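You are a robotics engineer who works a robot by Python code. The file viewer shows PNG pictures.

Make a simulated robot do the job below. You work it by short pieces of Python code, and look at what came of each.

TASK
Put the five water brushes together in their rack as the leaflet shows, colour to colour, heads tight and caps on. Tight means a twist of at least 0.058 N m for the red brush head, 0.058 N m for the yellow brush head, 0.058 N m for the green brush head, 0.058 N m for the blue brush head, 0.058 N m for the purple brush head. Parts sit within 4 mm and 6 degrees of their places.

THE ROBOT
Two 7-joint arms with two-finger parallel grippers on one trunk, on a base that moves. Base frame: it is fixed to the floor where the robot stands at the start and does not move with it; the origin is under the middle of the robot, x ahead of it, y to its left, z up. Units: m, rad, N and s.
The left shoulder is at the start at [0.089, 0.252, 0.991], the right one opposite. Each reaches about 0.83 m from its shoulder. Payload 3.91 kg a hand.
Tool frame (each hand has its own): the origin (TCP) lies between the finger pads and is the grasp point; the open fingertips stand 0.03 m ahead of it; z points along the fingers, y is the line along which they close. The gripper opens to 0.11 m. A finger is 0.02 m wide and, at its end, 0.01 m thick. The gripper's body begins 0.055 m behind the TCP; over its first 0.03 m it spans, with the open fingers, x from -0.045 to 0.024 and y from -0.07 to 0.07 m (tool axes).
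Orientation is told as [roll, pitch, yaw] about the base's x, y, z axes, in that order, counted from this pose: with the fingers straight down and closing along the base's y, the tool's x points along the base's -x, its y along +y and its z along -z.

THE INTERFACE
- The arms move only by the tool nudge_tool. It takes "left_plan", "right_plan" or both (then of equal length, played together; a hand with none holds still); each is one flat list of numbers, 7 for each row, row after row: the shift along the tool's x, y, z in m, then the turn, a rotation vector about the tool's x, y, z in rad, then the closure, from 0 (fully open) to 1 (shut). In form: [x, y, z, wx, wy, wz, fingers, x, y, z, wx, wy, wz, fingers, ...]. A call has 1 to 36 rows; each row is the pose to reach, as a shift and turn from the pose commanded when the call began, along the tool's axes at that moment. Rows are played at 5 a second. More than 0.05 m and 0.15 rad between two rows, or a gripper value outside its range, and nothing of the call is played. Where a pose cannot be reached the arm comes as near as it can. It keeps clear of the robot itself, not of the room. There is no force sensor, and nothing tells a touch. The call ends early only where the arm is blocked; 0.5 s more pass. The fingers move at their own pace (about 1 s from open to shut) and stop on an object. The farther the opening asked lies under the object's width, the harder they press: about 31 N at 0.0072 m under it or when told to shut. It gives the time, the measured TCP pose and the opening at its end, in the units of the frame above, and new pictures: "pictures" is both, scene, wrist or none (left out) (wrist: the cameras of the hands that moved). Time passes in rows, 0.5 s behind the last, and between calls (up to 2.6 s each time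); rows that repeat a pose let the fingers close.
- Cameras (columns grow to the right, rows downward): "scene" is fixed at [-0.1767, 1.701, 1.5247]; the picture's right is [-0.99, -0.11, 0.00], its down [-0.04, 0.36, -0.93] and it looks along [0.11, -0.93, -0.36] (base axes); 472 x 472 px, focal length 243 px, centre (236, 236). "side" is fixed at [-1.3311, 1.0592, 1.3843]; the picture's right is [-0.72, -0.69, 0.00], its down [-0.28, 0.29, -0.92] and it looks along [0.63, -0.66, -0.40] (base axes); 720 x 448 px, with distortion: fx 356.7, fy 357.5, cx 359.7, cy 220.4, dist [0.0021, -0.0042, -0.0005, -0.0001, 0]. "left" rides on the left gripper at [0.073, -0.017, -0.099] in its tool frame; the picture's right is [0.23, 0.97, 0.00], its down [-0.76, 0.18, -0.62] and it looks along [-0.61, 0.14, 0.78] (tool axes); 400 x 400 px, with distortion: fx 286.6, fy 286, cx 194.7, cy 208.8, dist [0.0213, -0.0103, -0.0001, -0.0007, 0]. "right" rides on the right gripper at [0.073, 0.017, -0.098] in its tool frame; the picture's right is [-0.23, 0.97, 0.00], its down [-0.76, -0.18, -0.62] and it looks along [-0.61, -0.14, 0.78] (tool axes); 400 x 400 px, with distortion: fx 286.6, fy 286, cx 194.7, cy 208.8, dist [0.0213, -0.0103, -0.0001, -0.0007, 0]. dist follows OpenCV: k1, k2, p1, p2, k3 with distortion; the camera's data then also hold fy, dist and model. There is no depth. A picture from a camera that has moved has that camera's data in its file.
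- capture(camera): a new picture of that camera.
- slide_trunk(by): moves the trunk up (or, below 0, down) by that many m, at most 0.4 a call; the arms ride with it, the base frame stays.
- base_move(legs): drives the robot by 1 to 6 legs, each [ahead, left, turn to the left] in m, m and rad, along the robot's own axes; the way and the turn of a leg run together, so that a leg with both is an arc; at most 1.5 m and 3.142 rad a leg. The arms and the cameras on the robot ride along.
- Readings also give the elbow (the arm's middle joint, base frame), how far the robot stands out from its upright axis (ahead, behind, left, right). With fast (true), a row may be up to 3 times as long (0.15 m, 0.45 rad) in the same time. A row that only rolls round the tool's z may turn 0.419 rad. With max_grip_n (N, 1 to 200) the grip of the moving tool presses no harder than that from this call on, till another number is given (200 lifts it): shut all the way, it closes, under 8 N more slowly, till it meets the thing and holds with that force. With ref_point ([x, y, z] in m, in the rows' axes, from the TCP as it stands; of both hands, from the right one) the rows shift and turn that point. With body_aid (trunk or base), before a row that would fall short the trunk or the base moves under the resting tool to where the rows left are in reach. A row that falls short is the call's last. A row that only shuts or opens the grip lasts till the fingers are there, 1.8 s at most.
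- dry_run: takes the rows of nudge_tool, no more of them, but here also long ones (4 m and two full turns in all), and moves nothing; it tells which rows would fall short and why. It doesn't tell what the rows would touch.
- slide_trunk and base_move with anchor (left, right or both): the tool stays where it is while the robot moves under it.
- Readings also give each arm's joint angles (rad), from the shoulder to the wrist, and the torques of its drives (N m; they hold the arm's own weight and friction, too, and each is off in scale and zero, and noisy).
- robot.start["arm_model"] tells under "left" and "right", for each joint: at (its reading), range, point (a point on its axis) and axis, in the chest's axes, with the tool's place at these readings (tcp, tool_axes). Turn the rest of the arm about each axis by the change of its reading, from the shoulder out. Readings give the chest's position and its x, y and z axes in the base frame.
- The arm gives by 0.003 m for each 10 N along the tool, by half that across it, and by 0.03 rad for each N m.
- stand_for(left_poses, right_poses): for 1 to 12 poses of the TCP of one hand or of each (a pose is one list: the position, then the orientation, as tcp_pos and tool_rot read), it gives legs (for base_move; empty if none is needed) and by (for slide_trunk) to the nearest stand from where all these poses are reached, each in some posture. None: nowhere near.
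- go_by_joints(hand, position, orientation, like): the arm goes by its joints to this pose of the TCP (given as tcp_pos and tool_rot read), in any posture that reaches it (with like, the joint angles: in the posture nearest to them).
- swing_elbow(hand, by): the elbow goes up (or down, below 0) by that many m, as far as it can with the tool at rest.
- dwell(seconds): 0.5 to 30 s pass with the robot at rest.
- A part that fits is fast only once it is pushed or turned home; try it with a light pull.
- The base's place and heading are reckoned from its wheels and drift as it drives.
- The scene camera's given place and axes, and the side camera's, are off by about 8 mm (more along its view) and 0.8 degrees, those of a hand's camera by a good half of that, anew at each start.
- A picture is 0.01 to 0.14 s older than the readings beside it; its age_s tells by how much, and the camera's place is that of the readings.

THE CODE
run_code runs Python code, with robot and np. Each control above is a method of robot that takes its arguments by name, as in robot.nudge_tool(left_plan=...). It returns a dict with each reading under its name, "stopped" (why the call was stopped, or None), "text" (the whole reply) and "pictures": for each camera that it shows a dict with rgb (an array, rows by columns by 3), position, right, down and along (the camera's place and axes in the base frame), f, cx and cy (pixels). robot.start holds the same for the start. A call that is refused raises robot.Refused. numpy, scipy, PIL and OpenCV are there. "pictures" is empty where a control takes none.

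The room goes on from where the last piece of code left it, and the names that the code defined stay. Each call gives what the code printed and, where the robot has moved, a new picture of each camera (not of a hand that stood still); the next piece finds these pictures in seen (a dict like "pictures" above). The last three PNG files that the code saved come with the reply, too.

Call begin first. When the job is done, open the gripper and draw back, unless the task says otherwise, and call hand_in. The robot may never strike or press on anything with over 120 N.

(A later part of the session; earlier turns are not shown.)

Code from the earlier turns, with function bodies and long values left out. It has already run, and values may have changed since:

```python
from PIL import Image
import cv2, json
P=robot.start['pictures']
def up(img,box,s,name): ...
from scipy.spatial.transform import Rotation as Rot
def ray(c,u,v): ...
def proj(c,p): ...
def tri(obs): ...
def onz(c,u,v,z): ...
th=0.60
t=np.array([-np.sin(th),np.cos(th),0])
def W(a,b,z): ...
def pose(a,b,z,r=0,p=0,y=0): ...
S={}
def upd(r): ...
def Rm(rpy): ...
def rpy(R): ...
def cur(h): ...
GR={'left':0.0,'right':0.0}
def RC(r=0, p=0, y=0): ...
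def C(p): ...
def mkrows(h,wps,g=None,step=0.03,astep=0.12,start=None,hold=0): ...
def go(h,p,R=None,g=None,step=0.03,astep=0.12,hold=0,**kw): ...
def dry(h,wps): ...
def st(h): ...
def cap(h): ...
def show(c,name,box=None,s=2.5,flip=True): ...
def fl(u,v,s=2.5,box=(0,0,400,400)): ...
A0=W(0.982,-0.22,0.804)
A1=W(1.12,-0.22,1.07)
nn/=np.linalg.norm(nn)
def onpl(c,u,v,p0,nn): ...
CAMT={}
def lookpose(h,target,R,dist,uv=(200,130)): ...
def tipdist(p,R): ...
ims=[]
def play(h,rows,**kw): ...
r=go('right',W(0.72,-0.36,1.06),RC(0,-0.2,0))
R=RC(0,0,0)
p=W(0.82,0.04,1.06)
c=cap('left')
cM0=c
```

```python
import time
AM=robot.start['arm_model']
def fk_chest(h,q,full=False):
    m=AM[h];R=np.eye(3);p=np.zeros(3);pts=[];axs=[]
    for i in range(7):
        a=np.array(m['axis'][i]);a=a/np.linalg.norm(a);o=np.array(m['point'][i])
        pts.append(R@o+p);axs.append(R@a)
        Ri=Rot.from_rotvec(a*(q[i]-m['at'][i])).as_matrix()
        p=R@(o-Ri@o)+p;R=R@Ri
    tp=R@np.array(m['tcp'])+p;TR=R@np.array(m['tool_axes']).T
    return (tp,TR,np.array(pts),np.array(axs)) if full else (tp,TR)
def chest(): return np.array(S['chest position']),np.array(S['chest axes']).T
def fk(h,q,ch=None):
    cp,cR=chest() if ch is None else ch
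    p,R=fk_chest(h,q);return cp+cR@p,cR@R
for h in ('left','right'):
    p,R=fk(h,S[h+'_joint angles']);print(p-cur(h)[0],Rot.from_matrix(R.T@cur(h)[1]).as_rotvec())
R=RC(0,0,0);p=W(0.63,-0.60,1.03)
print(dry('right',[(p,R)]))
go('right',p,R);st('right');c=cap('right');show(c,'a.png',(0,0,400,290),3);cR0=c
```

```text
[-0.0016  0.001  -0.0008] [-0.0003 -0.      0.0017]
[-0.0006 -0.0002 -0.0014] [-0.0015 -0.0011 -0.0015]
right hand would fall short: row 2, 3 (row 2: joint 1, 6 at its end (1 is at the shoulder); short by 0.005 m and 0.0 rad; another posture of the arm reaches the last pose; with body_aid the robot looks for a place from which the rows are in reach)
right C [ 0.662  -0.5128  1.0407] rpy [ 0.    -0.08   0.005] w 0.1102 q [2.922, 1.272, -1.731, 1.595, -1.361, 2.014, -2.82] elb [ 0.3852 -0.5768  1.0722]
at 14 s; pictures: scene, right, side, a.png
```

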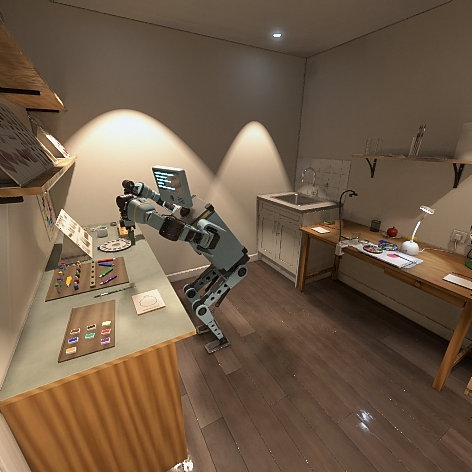

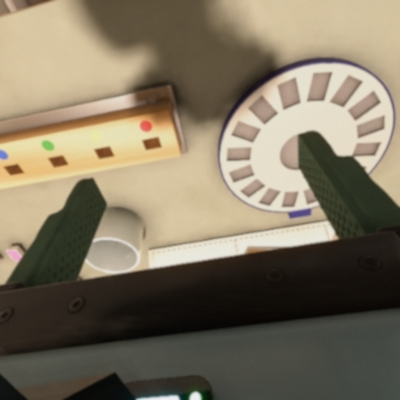

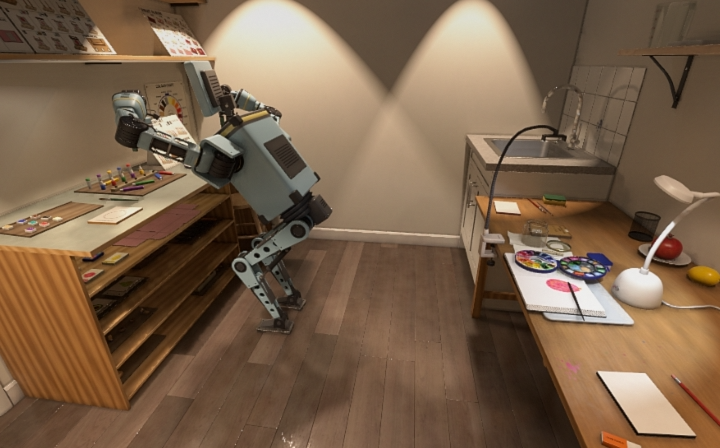

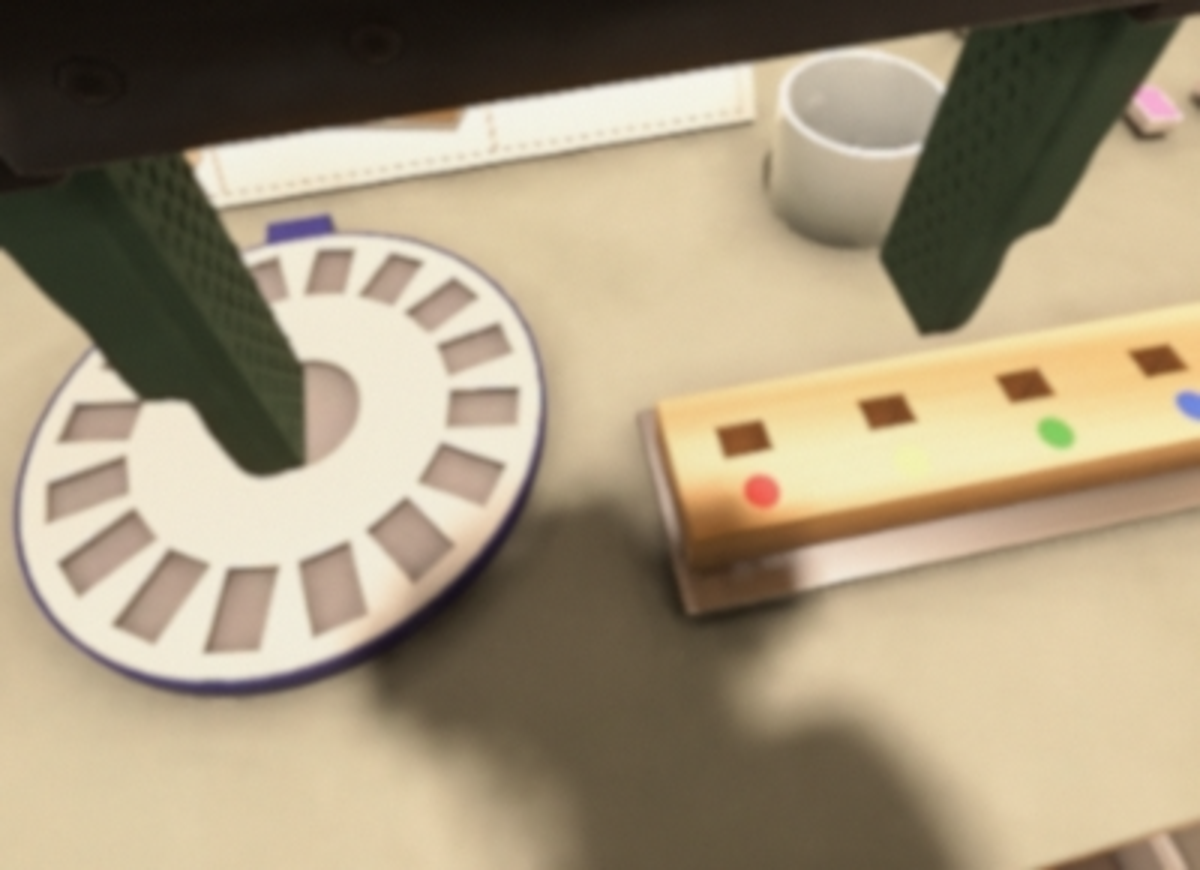

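```python
B=(0,0,400,290)
def f3(u,v): return fl(u,v,3,B)
for nm,uv in [('plate nl',(690,612)),('plate fl',(640,412)),('leaf br',(755,122)),('mug base',(850,243))]:
    print(nm,C(onz(cR0,*f3(*uv),0.797)))
for nm,uv in [('h1',(744,438)),('h1a',(717,428)),('h1b',(760,420)),('h1c',(772,449)),('h1d',(728,457)),('h2',(887,411)),('h3',(1025,384)),('h4',(1158,360)),('top fl',(657,403)),('top nl',(695,540))]:
    print(nm,C(onz(cR0,*f3(*uv),0.835)))
for nm,uv,z in [('mat nl',(565,517),0.8),('mat n',(1200,665),0.8),('purple neck',(682,260),0.808),('purple end',(785,415),0.812),('plug1',(731,198),0.83),('plug2',(864,222),0.83),('blue head',(749,132),0.8),('red head',(867,150),0.8)]:
    print(nm,C(onz(cM0,*f3(*uv),z)))
print(C(np.array(S['robot x, y, heading'])))
```

```text
plate nl [ 0.6931 -0.5458  0.797 ]
plate fl [ 0.7829 -0.5487  0.797 ]
leaf br [ 0.9663 -0.6673  0.797 ]
mug base [ 0.8578 -0.6824  0.797 ]
h1 [ 0.7392 -0.5795  0.835 ]
h1a [ 0.7459 -0.5706  0.835 ]
h1b [ 0.7454 -0.5883  0.835 ]
h1c [ 0.7321 -0.5884  0.835 ]
h1d [ 0.7328 -0.5709  0.835 ]
h2 [ 0.7377 -0.6387  0.835 ]
h3 [ 0.7366 -0.6981  0.835 ]
h4 [ 0.7347 -0.757   0.835 ]
top fl [ 0.7625 -0.5506  0.835 ]
top nl [ 0.7041 -0.5491  0.835 ]
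mat nl [0.7873 0.1804 0.8   ]
mat n [ 0.7846 -0.0664  0.8   ]
purple neck [0.926  0.1546 0.808 ]
purple end [0.8479 0.0961 0.812 ]
plug1 [0.9532 0.1357 0.83  ]
plug2 [0.9517 0.0699 0.83  ]
blue head [1.0346 0.1326 0.8   ]
red head [1.0344 0.0645 0.8   ]
[ 0.2179 -0.0055  0.566 ]
at 14 s; pictures: none, as the robot has not moved
```

```python
def rel_chest():
    x,y,hd=S['robot x, y, heading'];Rz=Rot.from_euler('z',hd).as_matrix()
    cp,cR=chest();return Rz.T@(cp-np.array([x,y,0])),np.arctan2(-(Rz.T@cR)[2,0],(Rz.T@cR)[0,0])
print(rel_chest())
go('right',W(0.68,-0.40,1.0),RC(0,-0.1,0));st('right')
go('left',W(0.68,0.25,1.0),RC(0,-0.1,0));st('left')
TR=[(0,)+rel_chest()]
for i in range(2):
    r=upd(robot.slide_trunk(by=0.07));print(rel_chest(),S['trunk travel left (down, up)'],S['stands out'],r['stopped']);st('left');st('right')
    TR.append((0.07*(i+1),)+rel_chest())
```

```text
(array([ 0.073 , -0.0001,  1.0037]), np.float64(0.6309543224562805))
right C [ 0.6804 -0.4023  0.9988] rpy [-0.001 -0.094 -0.005] w 0.1102 q [2.747, 1.168, -1.62, 1.831, -1.299, 1.873, -2.464] elb [ 0.4289 -0.5593  1.0659]
left C [0.6791 0.2502 0.9993] rpy [-0.006 -0.098  0.002] w 0.1098 q [-0.316, 2.157, 1.464, 1.991, -1.173, 1.749, -2.08] elb [0.4961 0.5004 1.1054]
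(array([0.0619, 0.    , 1.0631]), np.float64(0.5736619698326096)) [-0.315, 0.199] [0.515, 0.313, 0.564, 0.612] None
left C [0.6816 0.2493 1.067 ] rpy [-0.004 -0.096  0.002] w 0.1098 q [0.058, 2.304, 0.876, 1.937, -0.988, 1.468, -2.26] elb [0.448  0.468  1.2487]
right C [ 0.6804 -0.402   1.0684] rpy [ 0.003 -0.093 -0.005] w 0.1102 q [2.382, 1.121, -1.236, 1.782, -1.393, 2.009, -2.456] elb [ 0.4443 -0.5517  1.1026]
(array([ 0.0501, -0.0008,  1.1283]), np.float64(0.49499086306607)) [-0.385, 0.129] [0.515, 0.297, 0.549, 0.607] None
left C [0.6807 0.2489 1.1375] rpy [-0.005 -0.094  0.004] w 0.1098 q [0.038, 2.375, 0.764, 1.89, -0.923, 1.407, -2.332] elb [0.4312 0.4548 1.3359]
right C [ 0.6804 -0.4012  1.1378] rpy [ 0.003 -0.091 -0.005] w 0.1102 q [2.3, 1.091, -1.23, 1.735, -1.414, 2.016, -2.475] elb [ 0.4396 -0.5462  1.1682]
at 20 s; pictures: scene, right, left, side
```

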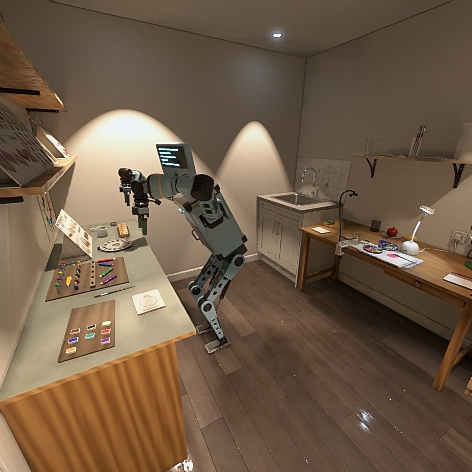

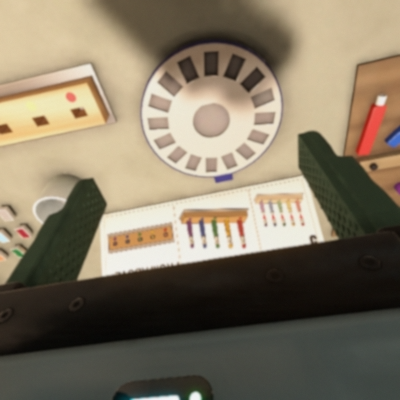

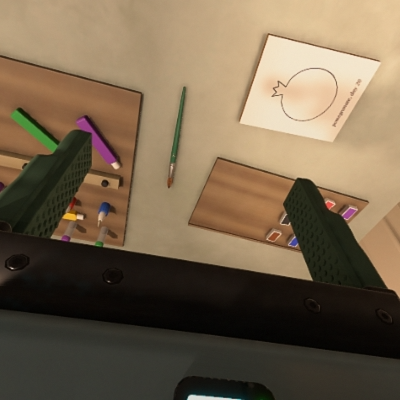

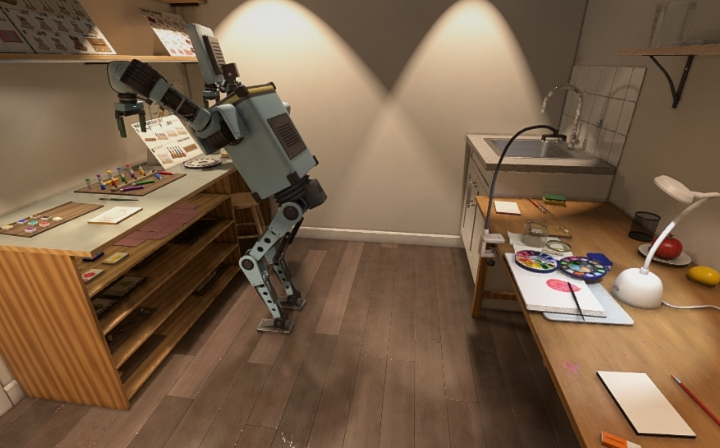

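```python
p,e=tri([(seen['scene'],189,287),(seen['side'],240,262)]);print('knee',C(p),e)
from scipy.optimize import least_squares
LIM={h:np.array(AM[h]['range']) for h in AM if h in('left','right')}
def rodr(a,q):
    K=np.array([[0,-a[2],a[1]],[a[2],0,-a[0]],[-a[1],a[0],0]]);return np.eye(3)+np.sin(q)*K+(1-np.cos(q))*K@K
AX={h:np.array(AM[h]['axis'])/np.linalg.norm(AM[h]['axis'],axis=1)[:,None] for h in LIM}
PT={h:np.array(AM[h]['point']) for h in LIM};AT={h:np.array(AM[h]['at']) for h in LIM}
T0={h:(np.array(AM[h]['tcp']),Rot.from_matrix(np.array(AM[h]['tool_axes']).T).as_matrix()) for h in LIM}
def fk_chest(h,q,full=False):
    R=np.eye(3);p=np.zeros(3);pts=np.zeros((7,3));axs=np.zeros((7,3))
    for i in range(7):
        a=AX[h][i];o=PT[h][i];pts[i]=R@o+p;axs[i]=R@a
        Ri=rodr(a,q[i]-AT[h][i]);p=R@(o-Ri@o)+p;R=R@Ri
    tp=R@T0[h][0]+p;TR_=R@T0[h][1]
    return (tp,TR_,pts,axs) if full else (tp,TR_)
def logR(R):
    return cv2.Rodrigues(R)[0][:,0]
def ik(h,p,R,ch,q0,it=60,center=0.0):
    cp,cR=ch;pc=cR.T@(p-cp);Rc=cR.T@R;q=np.array(q0,float);lo,hi=LIM[h].T
    for k in range(it):
        tp,T,pts,axs=fk_chest(h,q,True)
        e=np.r_[pc-tp,0.3*logR(Rc@T.T)]
        J=np.r_[np.cross(axs,tp-pts).T,0.3*axs.T]
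        Ji=J.T@np.linalg.inv(J@J.T+1e-4*np.eye(6))
        dq=Ji@e
        if center and k<it-8:
            g=np.exp(-(q-lo)/0.25)-np.exp(-(hi-q)/0.25)
            dq=dq+center*(np.eye(7)-Ji@J)@g
        m=np.abs(dq).max()
        if m>0.4:dq*=0.4/m
        q=np.clip(q+dq,lo,hi)
        if not center and np.linalg.norm(e)<1e-4:break
    tp,T,pts,axs=fk_chest(h,q,True)
    err=np.linalg.norm(np.r_[pc-tp,0.3*logR(Rc@T.T)])
    return q,err,np.minimum(q-lo,hi-q).min(),cp+pts@cR.T
def mkchest(bn,bt,hd=0,tr=2):
    _,cp,bow=TR[tr];Rz=Rot.from_euler('z',th+hd).as_matrix()
    return W(bn,bt,0)+Rz@cp,Rz@Rot.from_euler('y',bow).as_matrix()
rng=np.random.default_rng(0)
def sols(h,p,R,ch,N=25):
    out=[]
    for i in range(N):
        q,e,m,pts=ik(h,p,R,ch,rng.uniform(*LIM[h].T),center=0.5)
        if e<1e-3 and not any(np.abs(q-o[0]).max()<0.4 for o in out): out.append((q,m,pts))
    return sorted(out,key=lambda o:-o[1])
for tr in (0,2):
  ch=mkchest(0.36,0,0,tr)
  for nm,p,R in [('near vert',W(0.74,0.2,0.93),RC()),('near 45',W(0.74,0.2,0.9),RC(0,-0.78,0)),('barrel back45',W(0.88,0.2,0.82),RC(0,0.78,0)),('head',W(1.035,0.2,0.84),RC()),('cap',W(1.12,0.2,0.86),RC())]:
    print(tr,nm)
    for q,m,pts in sols('left',p,R,ch)[:4]: print('   ',np.round(q,2),round(m,2),'elbow',np.round(C(pts[3]),2))
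```

```text
knee [0.4103 0.0411 0.4682] [0.0755, 0.0755]
0 near vert
    [ 2.53  0.9  -1.45  2.28  1.97 -1.72  1.42] 0.23 elbow [0.67 0.49 1.06]
    [-0.17  2.28  1.19  2.28  2.08 -1.45  1.29] 0.23 elbow [0.63 0.49 1.14]
    [ 2.53  0.9  -1.45  2.28 -1.17  1.72 -1.72] 0.23 elbow [0.67 0.49 1.06]
    [-0.15  2.28  1.17  2.28 -1.05  1.44 -1.86] 0.23 elbow [0.63 0.49 1.15]
0 near 45
0 barrel back45
    [ 2.41  0.41 -2.06  1.18 -0.76  1.9  -2.47] 0.11 elbow [0.76 0.36 1.04]
    [ 2.39  0.42 -2.03  1.17  2.36 -1.91  0.69] 0.1 elbow [0.76 0.36 1.03]
0 head
    [ 2.34  0.4  -1.7   1.02 -1.42  1.57 -2.53] 0.44 elbow [0.77 0.35 1.03]
    [ 2.34  0.4  -1.69  1.02  1.71 -1.58  0.62] 0.43 elbow [0.77 0.35 1.02]
0 cap
2 near vert
    [ 2.19  0.91 -1.7   2.3   1.6  -1.49  1.39] 0.21 elbow [0.65 0.5  1.14]
    [-0.6   2.31  1.03  2.3   1.7  -1.24  1.36] 0.21 elbow [0.65 0.48 1.22]
    [ 2.19  0.91 -1.71  2.3  -1.54  1.49 -1.76] 0.21 elbow [0.65 0.5  1.14]
    [-0.59  2.31  1.03  2.3  -1.44  1.23 -1.78] 0.21 elbow [0.65 0.48 1.22]
2 near 45
2 barrel back45
    [ 1.96  0.28 -2.    0.82  2.19 -1.85  0.49] 0.15 elbow [0.75 0.32 1.07]
    [ 1.95  0.28 -2.    0.82 -0.96  1.85 -2.65] 0.15 elbow [0.75 0.32 1.07]
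    [ 2.04 -0.4   2.25  0.82 -2.28 -1.82 -0.27] 0.0 elbow [0.74 0.14 1.09]
2 head
    [ 1.93  0.28 -1.6   0.77  1.53 -1.43  0.49] 0.58 elbow [0.75 0.32 1.07]
    [ 1.95  0.28 -1.66  0.77 -1.56  1.41 -2.65] 0.35 elbow [0.75 0.32 1.08]
2 cap
at 20 s; pictures: none, as the robot has not moved
```

```python
sc=P['scene'];sd=P['side'];r0=P['right']
p,e=tri([(sd,246,200),(r0,216,204)]);print('stool seat',C(p),e)
for uv in [(180,215),(252,195),(205,176),(240,180)]: print(' seat edge',C(onz(r0,*uv,p[2])))
for uv in [(195,112),(171,168),(254,138)]: print(' foot',C(onz(r0,*uv,0)))
print('foot side',C(onz(sd,268,258,0)))
print('counter far corner',C(onz(sc,136,219,0.797)))
print('wall base',C(onz(sc,200,274,0)),C(onz(sc,255,260,0)),C(onz(sd,330,240,0)),C(onz(sd,450,247,0)),C(onz(r0,160,188,0)),C(onz(r0,0,88,0)))
print('counter edge',C(onz(r0,165,265,0.797)),C(onz(r0,400,75,0.797)))
print('cabinet foot',C(onz(sd,128,409,0)),C(onz(sd,242,270,0)))
print('sink',C(onz(sd,458,250,0)),C(onz(sc,295,288,0)),'table',C(onz(sc,302,292,0)))
print('knee',C(onpl(seen['side'],240,262,W(0,0.11,0),t)),C(onpl(seen['scene'],197,308,W(0,0.11,0),t)),C(onpl(seen['scene'],188,287,W(0,-0.11,0),t)))
print('trunk low front',C(onpl(seen['side'],250,185,W(0,0.17,0),t)))
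print('shelf',C(tri([(sc,76,157),(sd,215,59)])[0]))
up(seen['side']['rgb'],(100,0,400,360),3,'b.png')
```

```text
stool seat [ 0.7579 -0.7186  0.4448] [0.0005, 0.0005]
 seat edge [ 0.6963 -0.8431  0.4448]
 seat edge [ 0.8213 -0.6072  0.4448]
 seat edge [ 0.6482 -0.6609  0.4448]
 seat edge [ 0.7448 -0.5939  0.4448]
 foot [ 0.5904 -0.6451  0.    ]
 foot [ 0.6919 -0.9339  0.    ]
 foot [ 0.8749 -0.55    0.    ]
foot side [ 0.6033 -0.6491  0.    ]
counter far corner [ 0.6115 -1.0314  0.797 ]
wall base [-0.0172 -1.0189  0.    ] [-0.8187 -1.0239  0.    ] [ 0.2015 -1.0298  0.    ] [-0.8059 -1.0687  0.    ] [ 0.7262 -1.0664  0.    ] [-0.0698 -1.1169  0.    ]
counter edge [ 0.5904 -0.7531  0.797 ] [ 0.5795 -0.1922  0.797 ]
cabinet foot [0.6825 0.7094 0.    ] [ 0.7214 -0.4506  0.    ]
sink [-0.8666 -1.0264  0.    ] [-0.8484 -0.2323  0.    ] table [-0.8641 -0.1367  0.    ]
knee [0.3959 0.11   0.4225] [0.3928 0.11   0.4149] [ 0.3866 -0.11    0.4613]
trunk low front [0.2515 0.17   0.8757]
shelf [ 1.0001 -0.9971  1.4076]
at 20 s; pictures: b.png
```

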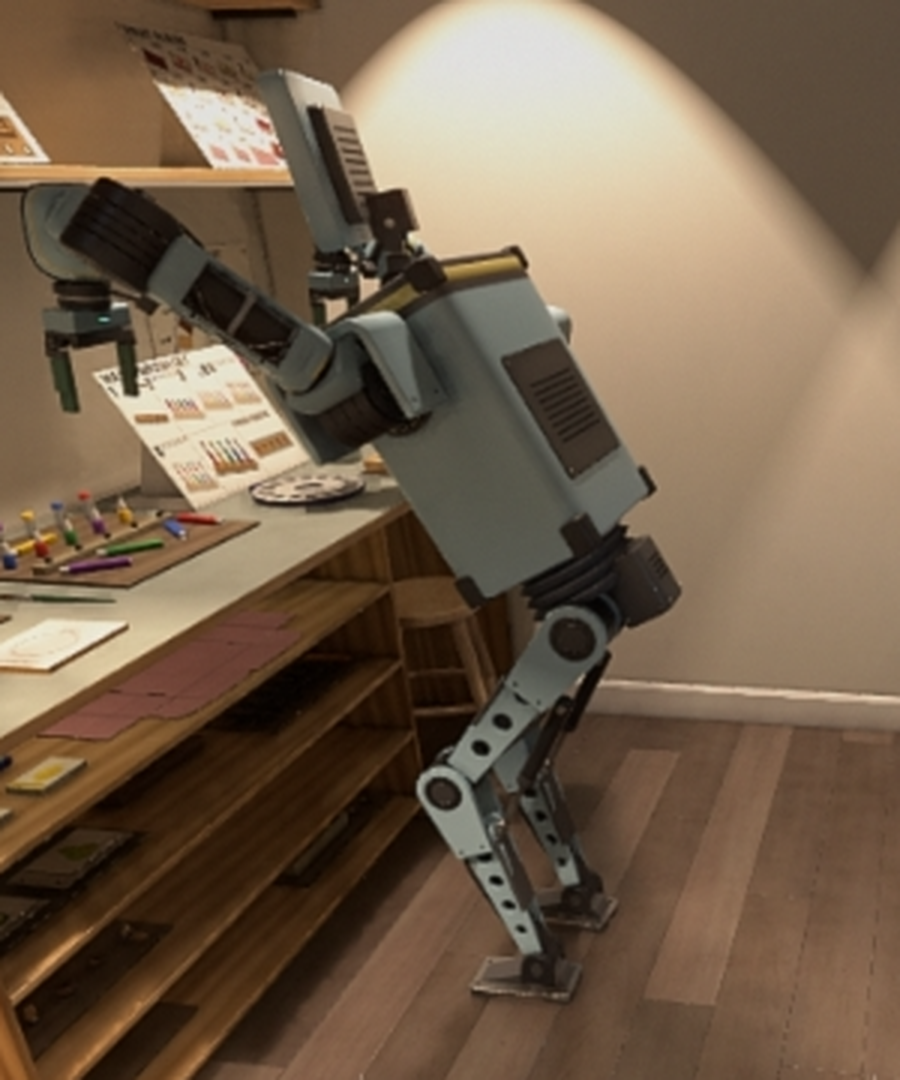

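```python
QN=np.array([2.3,0.6,-1.6,1.4,1.7,-1.6,0.6])
def marg(h,p,R,ch,q0=QN,skip7=False):
    q,e,m,pts=ik(h,p,R,ch,q0,it=30,center=0.5)
    lo,hi=LIM[h].T;mm=np.minimum(q-lo,hi-q);mm[3]=min(hi[3]-q[3],q[3]-0.35)
    if skip7:mm=mm[:6]
    return (mm.min() if e<1e-3 else -e*10),q,pts
t0=time.time()
res=[]
for tr in (0,2):
 for hd in (-0.5,-0.8,-1.1):
  for bn in (0.15,0.22,0.30):
   for bt in (-0.25,-0.35,-0.45):
    ch=mkchest(bn,bt,hd,tr)
    m45=min(marg('left',W(0.715,tt,z),RC(0,-0.785,0),ch)[0] for tt,z in((-0.58,0.87),(-0.82,0.87),(-0.58,0.96)))
    mv=min(marg('left',W(0.737,tt,z),RC(0,0,-0.8),ch,skip7=True)[0] for tt,z in((-0.58,0.9),(-0.82,0.9),(-0.82,1.0)))
    res.append((tr,hd,bn,bt,round(m45,2),round(mv,2)))
print(time.time()-t0)
for r_ in sorted(res,key=lambda r:-min(r[4:]))[:14]: print(*r_)
```

```text
4.025235176086426
2 -0.8 0.15 -0.45 0.25 0.4
2 -1.1 0.15 -0.35 0.17 0.32
2 -1.1 0.22 -0.35 0.15 0.41
2 -0.8 0.22 -0.45 0.12 0.44
2 -0.8 0.3 -0.35 0.12 0.12
2 -1.1 0.3 -0.35 0.1 0.29
0 -0.8 0.15 -0.45 0.09 0.2
0 -0.5 0.3 -0.45 0.06 0.06
0 -0.8 0.22 -0.45 0.04 0.24
2 -0.5 0.3 -0.45 0.04 0.12
2 -0.8 0.3 -0.45 0.02 0.27
0 -1.1 0.3 -0.35 0.0 0.23
2 -1.1 0.15 -0.45 0.0 0.4
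0 -0.8 0.3 -0.35 0.12 -0.01
at 20 s; pictures: none, as the robot has not moved
```

```python
def base():
    x,y,hd=S['robot x, y, heading'];c_=C(np.array([x,y,0]));return np.array([c_[0],c_[1],hd-th])
def drive(bn,bt,hd):
    b=base();d=np.array([bn-b[0],bt-b[1]]);c_,s_=np.cos(b[2]),np.sin(b[2])
    legs=[]
    if np.linalg.norm(d)>0.003: legs.append([float(c_*d[0]+s_*d[1]),float(-s_*d[0]+c_*d[1]),0.0])
    if abs(hd-b[2])>0.04: legs.append([0.0,0.0,float(hd-b[2])])
    if not legs: return
    r=upd(robot.base_move(legs=legs))
    print('base',base(),r['stopped'] or '')
    return r
b=base();drive(b[0],b[1],-0.8)
def robW(p):
    x,y,hd=S['robot x, y, heading'];return np.array([x,y,0])+Rot.from_euler('z',hd).as_matrix()@np.array(p)
def toRob(p):
    x,y,hd=S['robot x, y, heading'];return (np.array(p)-np.array([x,y,0]))@Rot.from_euler('z',hd).as_matrix()
for q in ([0,0,0,0.1,0,0,0],[0.3,0.2,0,2.0,0,0,0],[0.3,0.25,-0.3,2.0,0,0.6,0],[0.3,0.25,0.3,2.0,0,-0.6,0],[0.3,0.25,0.3,2.0,1.5,-0.6,0]):
    tp,T,pts,axs=fk_chest('right',np.array(q),True);cp,cR=chest()
    print(q,'tcp',toRob(cp+cR@tp),'elbow',toRob(cp+cR@pts[3]),'axes',np.round((Rot.from_euler('z',-S['robot x, y, heading'][2]).as_matrix()@cR@T).T.ravel(),2))
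```

```text
base [ 0.2203 -0.0059 -0.792 ] 
[0, 0, 0, 0.1, 0, 0, 0] tcp [-0.2844 -0.2539  0.3649] elbow [-0.0655 -0.2538  0.8123] axes [-0.92  0.    0.38 -0.    1.   -0.   -0.38 -0.   -0.92]
[0.3, 0.2, 0, 2.0, 0, 0, 0] tcp [ 0.5224 -0.2842  0.8765] elbow [ 0.0325 -0.3199  0.7937] axes [ 0.24 -0.18 -0.95 -0.04  0.98 -0.2   0.97  0.08  0.22]
[0.3, 0.25, -0.3, 2.0, 0, 0.6, 0] tcp [ 0.4406 -0.1507  0.9457] elbow [ 0.0314 -0.3276  0.7954] axes [ 0.69  0.12 -0.71 -0.34  0.93 -0.17  0.64  0.36  0.68]
[0.3, 0.25, 0.3, 2.0, 0, -0.6, 0] tcp [ 0.501  -0.465   0.8104] elbow [ 0.0323 -0.3448  0.7997] axes [-0.35 -0.2  -0.92  0.24  0.93 -0.29  0.91 -0.32 -0.27]
[0.3, 0.25, 0.3, 2.0, 1.5, -0.6, 0] tcp [ 0.5046 -0.3316  0.8705] elbow [ 0.0323 -0.3448  0.7997] axes [-0.32  0.83 -0.46 -0.21  0.41  0.89  0.92  0.38  0.04]
at 22 s; pictures: scene, right, left, side
```

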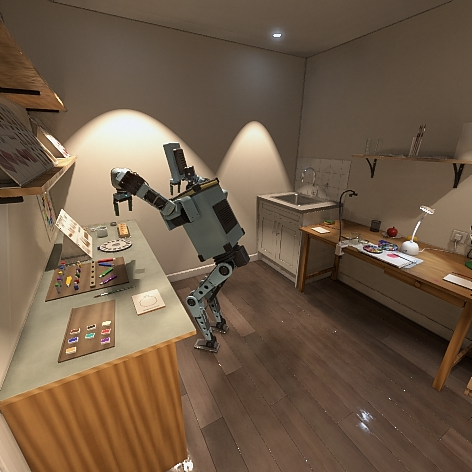

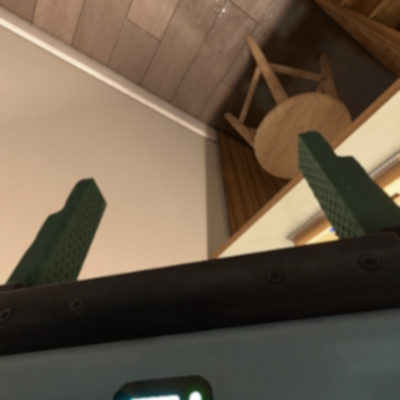

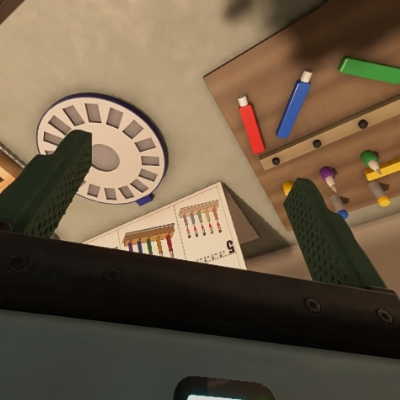

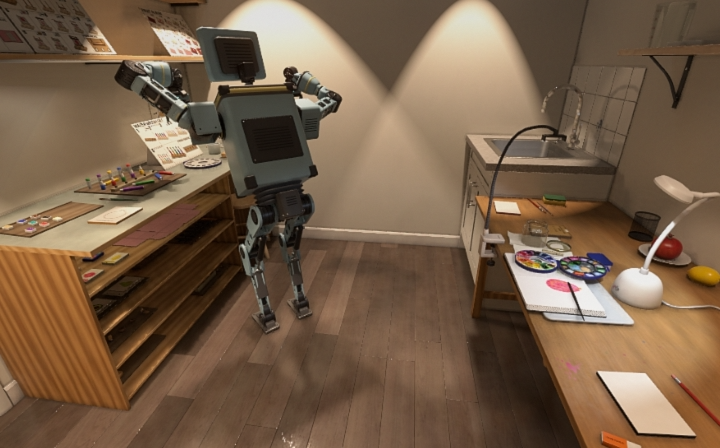

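```python
def gj(h,p,R,like):
    r=upd(robot.go_by_joints(hand=h,position=[float(x) for x in p],orientation=[float(x) for x in rpy(R)],like=[float(x) for x in like]))
    if r['stopped']:print('!!',r['stopped'])
    st(h);return r
qpark=np.array([0.25,0.2,0,0.55,0,0,0])
p,R=fk('right',qpark);print(toRob(p),C(p))
try: gj('right',p,R,qpark)
except robot.Refused as e: print('refused',e)
p=W(0.74,-0.13,1.05);R=RC(0,0,-0.8)
m,q,pts=marg('left',p,R,chest());print(m,q)
try: gj('left',p,R,q)
except robot.Refused as e: print('refused',e)
print(S['stands out'])
```

```text
[ 0.1392 -0.4073  0.321 ] [ 0.0281 -0.3911  0.321 ]
right C [ 0.0279 -0.3903  0.3205] rpy [-0.202 -0.299 -0.686] w 0.1102 q [0.25, 0.197, 0.005, 0.548, 0.115, 0.005, -0.117] elb [ 0.0002 -0.2418  0.7943]
0.30588678535213165 [ 2.4415  1.0075 -1.666   1.9612  1.8425 -1.7012  0.9542]
left C [ 0.7401 -0.1299  1.05  ] rpy [ 0.001  0.001 -0.8  ] w 0.1098 q [2.368, 1.007, -1.574, 1.958, 1.82, -1.744, 0.963] elb [0.7707 0.1719 1.1836]
[0.506, 0.297, 0.584, 0.475]
at 34 s; pictures: scene, right, left, side
```

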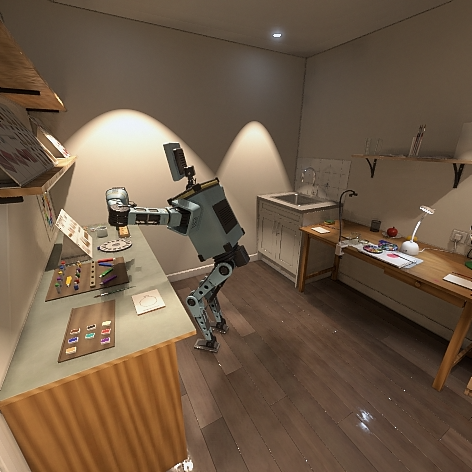

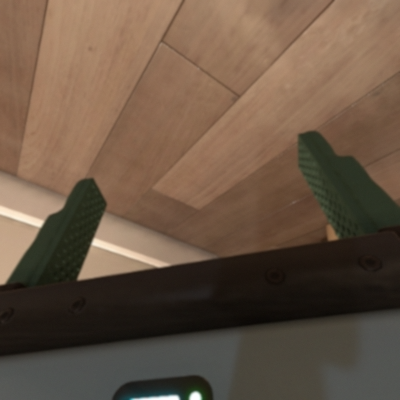

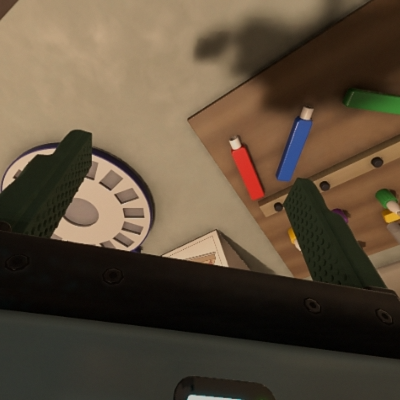

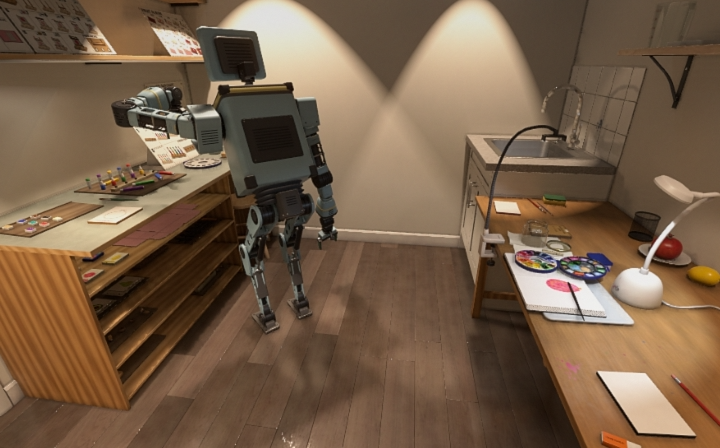

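```python
drive(0.19,-0.46,-0.8)
def look(h,target,R,dist,uv=(195,130),**kw):
    p=lookpose(h,target,R,dist,uv);r=go(h,p,R,**kw);return cap(h)
c=look('left',W(0.73,-0.70,0.835),RC(0,0.0,0),0.30,(195,120));st('left');show(c,'a.png',B,3)
```

```text
base [ 0.1912 -0.4523 -0.784 ] 
left C [ 0.6929 -0.7076  1.0167] rpy [ 0.006 -0.002  0.005] w 0.1098 q [2.3, 0.609, -1.649, 1.63, 1.766, -1.623, 1.805] elb [ 0.7372 -0.4     1.1882]
at 40 s; pictures: scene, right, left, side, a.png
```

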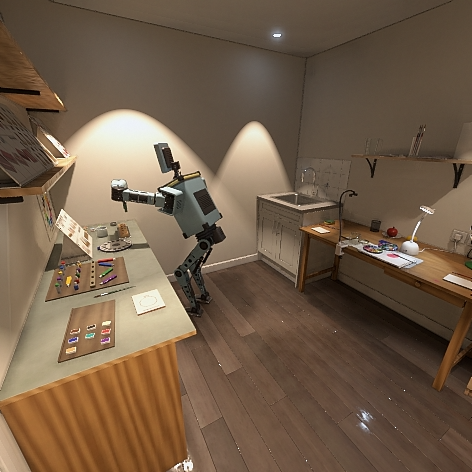

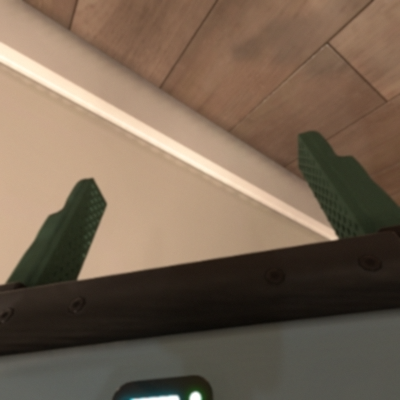

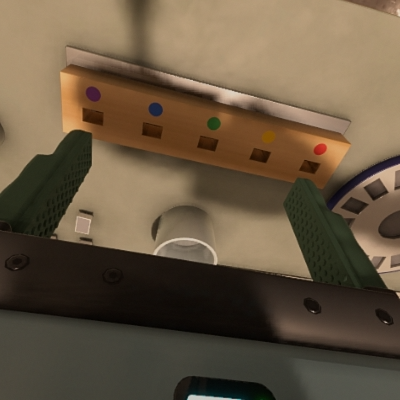

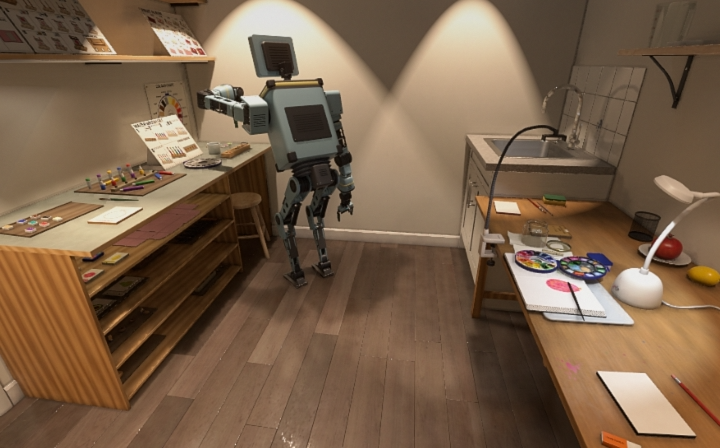

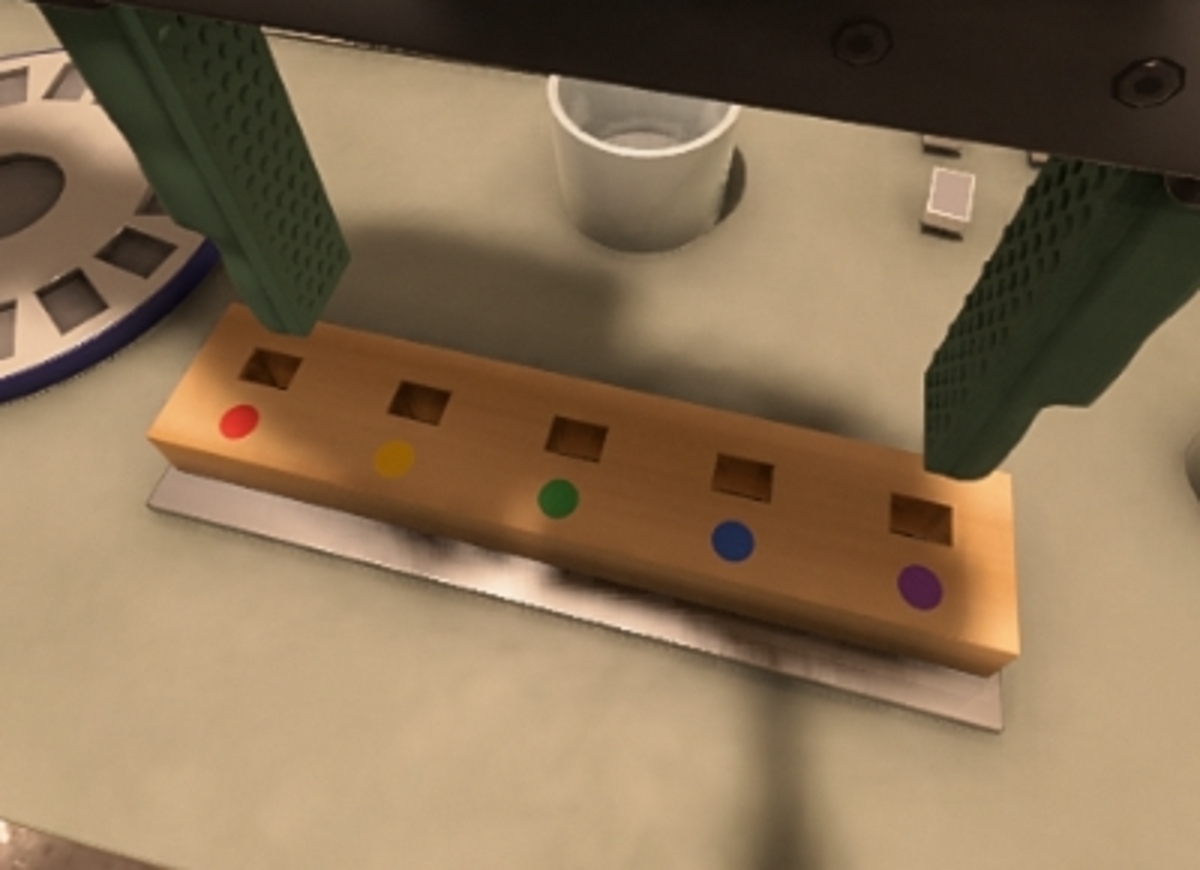

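```python
import pickle
def snap(h='left'):
    r=robot.capture(camera=h);upd(r);c=dict(r['pictures'][h]);c['tp'],c['tR']=cur(h);c['h']=h;return c
r=robot.capture(camera='left');print(r.keys())
def sgo(h,p,R=None,**kw):
    txt=dry(h,[(p,R)])
    if 'every row is in reach' not in txt:
        print('SKIP',txt);return None
    return go(h,p,R,**kw)
CAL=[]
views=[((0,0,0),0.30,-0.70),((0,0,0.0),0.21,-0.62),((0,-0.5,0),0.26,-0.70),((0,-0.78,0),0.24,-0.66),((0,-0.78,0),0.24,-0.76),((0.3,-0.2,0),0.26,-0.72),((-0.3,-0.2,0),0.26,-0.66),((0,0,0.6),0.25,-0.70),((0,0,-0.8),0.25,-0.70),((0,0,-1.57),0.27,-0.70),((0,0,-1.57),0.21,-0.64),((0,0,-2.3),0.25,-0.70),((0,0,-3.1),0.27,-0.70),((0,0,-3.1),0.21,-0.74)]
for o,d,tt in views:
    R=RC(*o);p=lookpose('left',W(0.715,tt,0.835),R,d,(195,70 if o[1]<-0.6 else 120))
    print(o,np.round(C(p),3),np.round(marg('left',p,R,chest())[0],2))
```

```text
dict_keys(['stopped', 'text', 'taken', 'pictures'])
(0, 0, 0) [ 0.681 -0.708  1.017] 0.44
(0, 0, 0.0) [ 0.713 -0.62   0.933] 0.51
(0, -0.5, 0) [ 0.628 -0.704  0.952] 0.4
(0, -0.78, 0) [ 0.634 -0.655  0.947] 0.27
(0, -0.78, 0) [ 0.634 -0.755  0.947] 0.32
(0.3, -0.2, 0) [ 0.668 -0.767  0.965] 0.33
(-0.3, -0.2, 0) [ 0.668 -0.621  0.968] 0.24
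(0, 0, 0.6) [ 0.703 -0.712  0.97 ] 0.5
(0, 0, -0.8) [ 0.701 -0.691  0.97 ] 0.49
(0, 0, -1.57) [ 0.71  -0.677  0.989] 0.46
(0, 0, -1.57) [ 0.715 -0.638  0.933] 0.51
(0, 0, -2.3) [ 0.723 -0.686  0.97 ] 0.48
(0, 0, -3.1) [ 0.738 -0.694  0.989] 0.45
(0, 0, -3.1) [ 0.717 -0.74   0.933] 0.52
at 40 s; pictures: none, as the robot has not moved
```

```python
def snap(h='left'):
    r=robot.capture(camera=h);c=dict(r['pictures'][h]);c['tp'],c['tR']=cur(h);c['h']=h;c['q']=S[h+'_joint angles'];return c
for o,d,tt in views:
    R=RC(*o);p=lookpose('left',W(0.715,tt,0.835),R,d,(195,70 if o[1]<-0.6 else 120))
    if sgo('left',p,R,hold=2) is None: continue
    c=snap();CAL.append(c)
    cp=c['tR'].T@(c['position']-c['tp']);cr=Rot.from_matrix(CAMT['left'][1].T@c['tR'].T@np.stack([c['right'],c['down'],c['along']],1)).as_rotvec()
    print(o,'err',np.round((c['tp']-p)*1000,1),np.round(logR(R.T@c['tR']),4),'cam',cp,cr,c['q'],S['chest position'][2])
def sheet(cs,name,cols=5,s=0.75):
    ims=[Image.fromarray(c['rgb'][:290]).rotate(180).resize((int(400*s),int(290*s)),Image.LANCZOS) for c in cs]
    w,h_=ims[0].size;out=Image.new('RGB',(w*cols,h_*((len(ims)+cols-1)//cols)))
    for i,im in enumerate(ims): out.paste(im,(w*(i%cols),h_*(i//cols)))
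    out.save(name)
sheet(CAL,'a.png',4,0.9)
```

```text
(0, 0, 0) err [1.5 0.3 0.4] [0.006 0.    0.006] cam [ 0.0744 -0.0168 -0.099 ] [ 0.0025 -0.0008  0.0015] [2.3, 0.609, -1.639, 1.665, 1.77, -1.616, 1.833] 1.1298
(0, 0, 0.0) err [-0.7 -2.5 -1.5] [-0.002 -0.003 -0.002] cam [ 0.0721 -0.0168 -0.0988] [ 0.0021 -0.0009 -0.    ] [2.189, 0.885, -1.726, 1.908, 1.623, -1.492, 1.799] 1.1301
(0, -0.5, 0) err [1.7 1.7 1.9] [-0.0009  0.002  -0.0035] cam [ 0.0728 -0.0173 -0.0995] [ 0.0007 -0.0001 -0.0018] [2.297, 0.431, -1.826, 1.981, 1.337, -1.684, 2.316] 1.1303
(0, -0.78, 0) err [ 2.8  0.8 -0.9] [0.0023 0.002  0.0064] cam [ 0.0729 -0.0167 -0.0991] [-0.0009 -0.0007 -0.0021] [2.381, 0.405, -2.018, 2.196, 1.183, -1.791, 2.538] 1.1296
(0, -0.78, 0) err [-3.   3.3 -1.3] [ 0.0009 -0.     -0.0021] cam [ 0.0722 -0.0169 -0.0975] [ 0.0016 -0.0025 -0.0011] [2.328, 0.199, -1.974, 1.833, 1.199, -1.742, 2.395] 1.129
(0.3, -0.2, 0) err [ 0.3 -1.3  2.1] [0.0042 0.0045 0.0024] cam [ 0.0744 -0.0172 -0.099 ] [ 0.0024 -0.002   0.0001] [2.238, 0.225, -1.772, 1.299, 1.67, -1.799, 1.85] 1.1295
(-0.3, -0.2, 0) err [-2.  -3.1 -0.4] [-0.0026 -0.0095 -0.0002] cam [ 0.0717 -0.0177 -0.0985] [ 0.0031  0.0003 -0.0014] [2.276, 0.981, -1.726, 2.274, 1.349, -1.349, 2.086] 1.1294
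(0, 0, 0.6) err [1.4 1.8 1.1] [-0.01   0.005 -0.003] cam [ 0.0742 -0.0161 -0.0993] [ 0.0019 -0.0025  0.0024] [2.231, 0.613, -1.691, 1.609, 1.717, -1.545, 2.37] 1.1294
(0, 0, -0.8) err [ 0.4  0.6 -1. ] [-0.001 -0.005  0.003] cam [ 0.0727 -0.0187 -0.0987] [ 0.0012 -0.0009  0.0001] [2.196, 0.677, -1.641, 1.703, 1.67, -1.569, 1.004] 1.1294
(0, 0, -1.57) err [-0.7  0.2  1.5] [-0.002 -0.006  0.004] cam [ 0.0714 -0.0155 -0.0979] [ 0.002  -0.0003 -0.0017] [2.225, 0.721, -1.613, 1.721, 1.698, -1.611, 0.211] 1.1278
(0, 0, -1.57) err [-0.2 -1.5 -0.2] [0.001 0.007 0.003] cam [ 0.0738 -0.0163 -0.0994] [ 0.0009 -0.0015 -0.0017] [2.131, 0.836, -1.648, 1.843, 1.609, -1.539, 0.216] 1.1278
(0, 0, -2.3) err [ 1.2  0.3 -0.6] [ 0.002 -0.001 -0.007] cam [ 0.0735 -0.0171 -0.0973] [-0.0001  0.0003 -0.0023] [2.185, 0.702, -1.618, 1.656, 1.667, -1.593, -0.555] 1.127
(0, 0, -3.1) err [-0.9 -0.3 -0.7] [-0.004 -0.     0.004] cam [ 0.0737 -0.0169 -0.0983] [ 0.0003 -0.0011 -0.002 ] [2.185, 0.677, -1.569, 1.58, 1.665, -1.644, -1.414] 1.127
(0, 0, -3.1) err [-0.6  0.8 -0.2] [-0.003  0.    -0.001] cam [ 0.0744 -0.0161 -0.099 ] [ 0.0003 -0.0024 -0.0012] [2.094, 0.541, -1.613, 1.48, 1.6, -1.546, -1.379] 1.13
at 62 s; pictures: scene, left, side, a.png
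```

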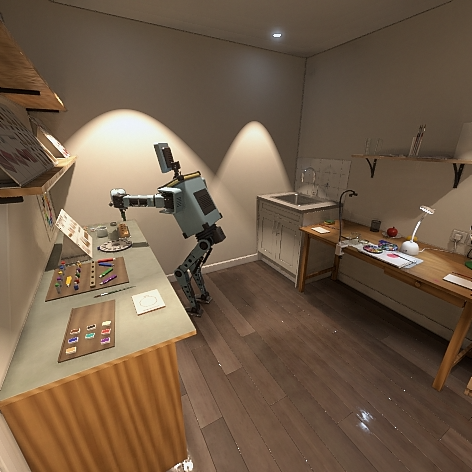

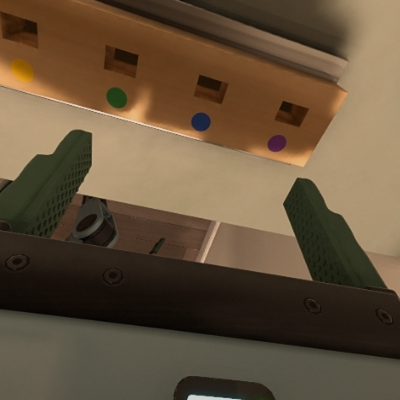

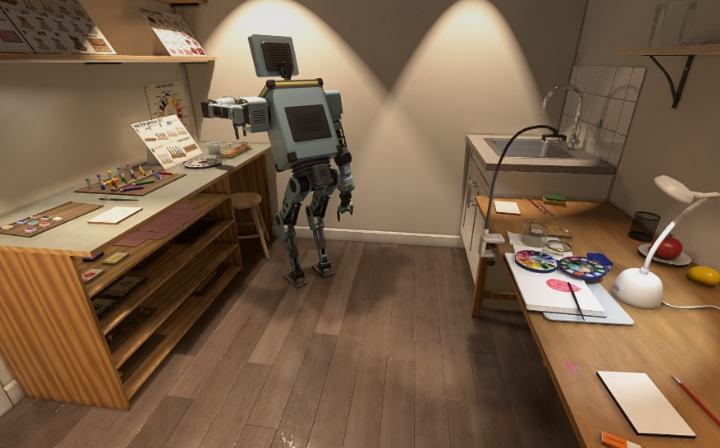

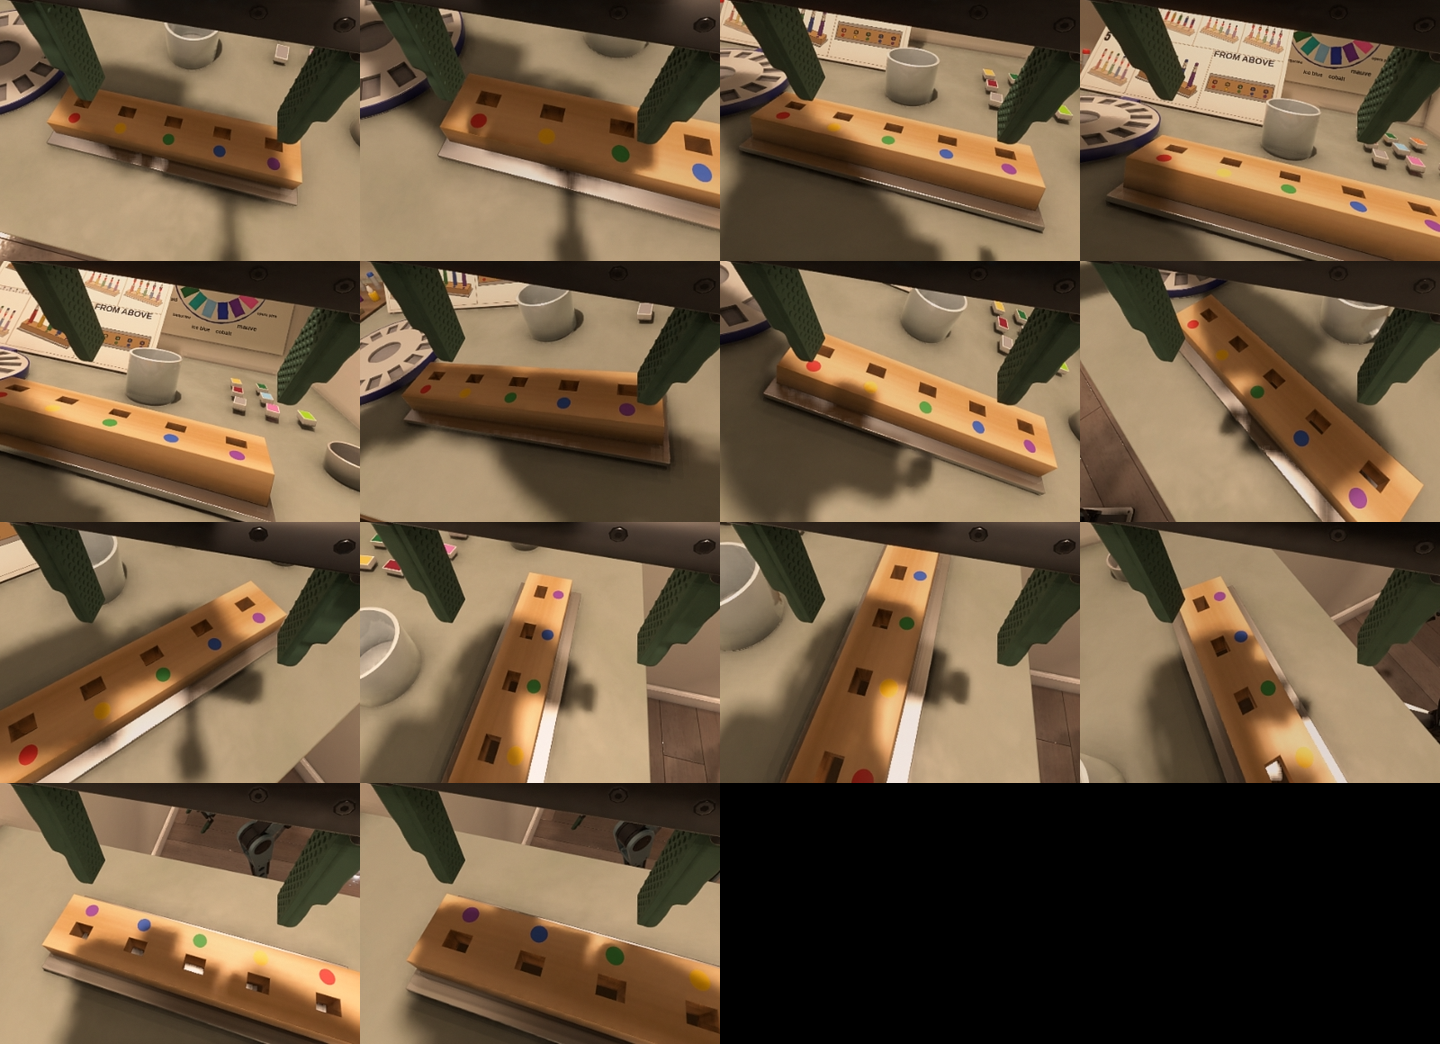

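```python
from scipy.ndimage import map_coordinates,gaussian_filter
KD=dict(f=286.6,fy=286.0,cx=194.7,cy=208.8,dist=np.array([0.0213,-0.0103,-0.0001,-0.0007,0]))
def pj(cp,cR,X):
    q=(np.atleast_2d(X)-cp)@cR;x=q[:,0]/q[:,2];y=q[:,1]/q[:,2];r2=x*x+y*y
    k1,k2,p1,p2,_=KD['dist'];f=1+k1*r2+k2*r2*r2
    return np.stack([286.6*(x*f+2*p1*x*y+p2*(r2+2*x*x))+194.7,286.0*(y*f+p1*(r2+2*y*y)+2*p2*x*y)+208.8],1)
def campose(c): return np.array(c['position']),Rot.from_matrix(np.stack([c['right'],c['down'],c['along']],1)).as_matrix()
HUE={'red':(0,8),'green':(58,22),'blue':(112,14),'purple':(153,16)}
def blobs(c,col,amin=25):
    hsv=cv2.cvtColor(c['rgb'],cv2.COLOR_RGB2HSV).astype(float);h0,dh=HUE[col]
    d=np.abs((hsv[...,0]-h0+90)%180-90)
    m=((d<dh*(0.6 if col=='red' else 1))&(hsv[...,1]>(130 if col=='red' else 70))&(hsv[...,2]>35)).astype(np.uint8)
    N,lab,stt,cen=cv2.connectedComponentsWithStats(m)
    return [(cen[i],stt[i,4]) for i in range(1,N) if stt[i,4]>=amin]
COLS=['red','yellow','green','blue','purple']
D0={}
for col,uv in zip(COLS,[(238,422),(394,459),(558,498),(733,541),(920,587)]): D0[col]=onz(c if False else CAL[0],0,0,0.835)
# initial dots from the first calibration view
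c=CAL[0]
for col in HUE:
    print(col,[(np.round(b[0],1),b[1],C(onz(c,*b[0],0.835))) for b in blobs(c,col)])
```

```text
red [(array([316.9, 158.4]), np.int32(73), array([ 0.7271, -0.5615,  0.835 ]))]
green [(array([212.1, 134.7]), np.int32(96), array([ 0.7257, -0.6802,  0.835 ])), (array([ 73.9, 143.4]), np.int32(28), array([ 0.7678, -0.8203,  0.835 ])), (array([ 33.7, 185.4]), np.int32(1535), array([ 0.8336, -0.868 ,  0.835 ])), (array([332. , 240.7]), np.int32(3171), array([ 0.8382, -0.4814,  0.835 ])), (array([294.1, 210.6]), np.int32(34), array([ 0.8007, -0.5541,  0.835 ])), (array([303.8, 222.8]), np.int32(43), array([ 0.8168, -0.5332,  0.835 ]))]
blue [(array([155.6, 121.5]), np.int32(99), array([ 0.7248, -0.7394,  0.835 ]))]
purple [(array([ 95.4, 107.5]), np.int32(106), array([ 0.724 , -0.7984,  0.835 ]))]
at 62 s; pictures: none, as the robot has not moved
```

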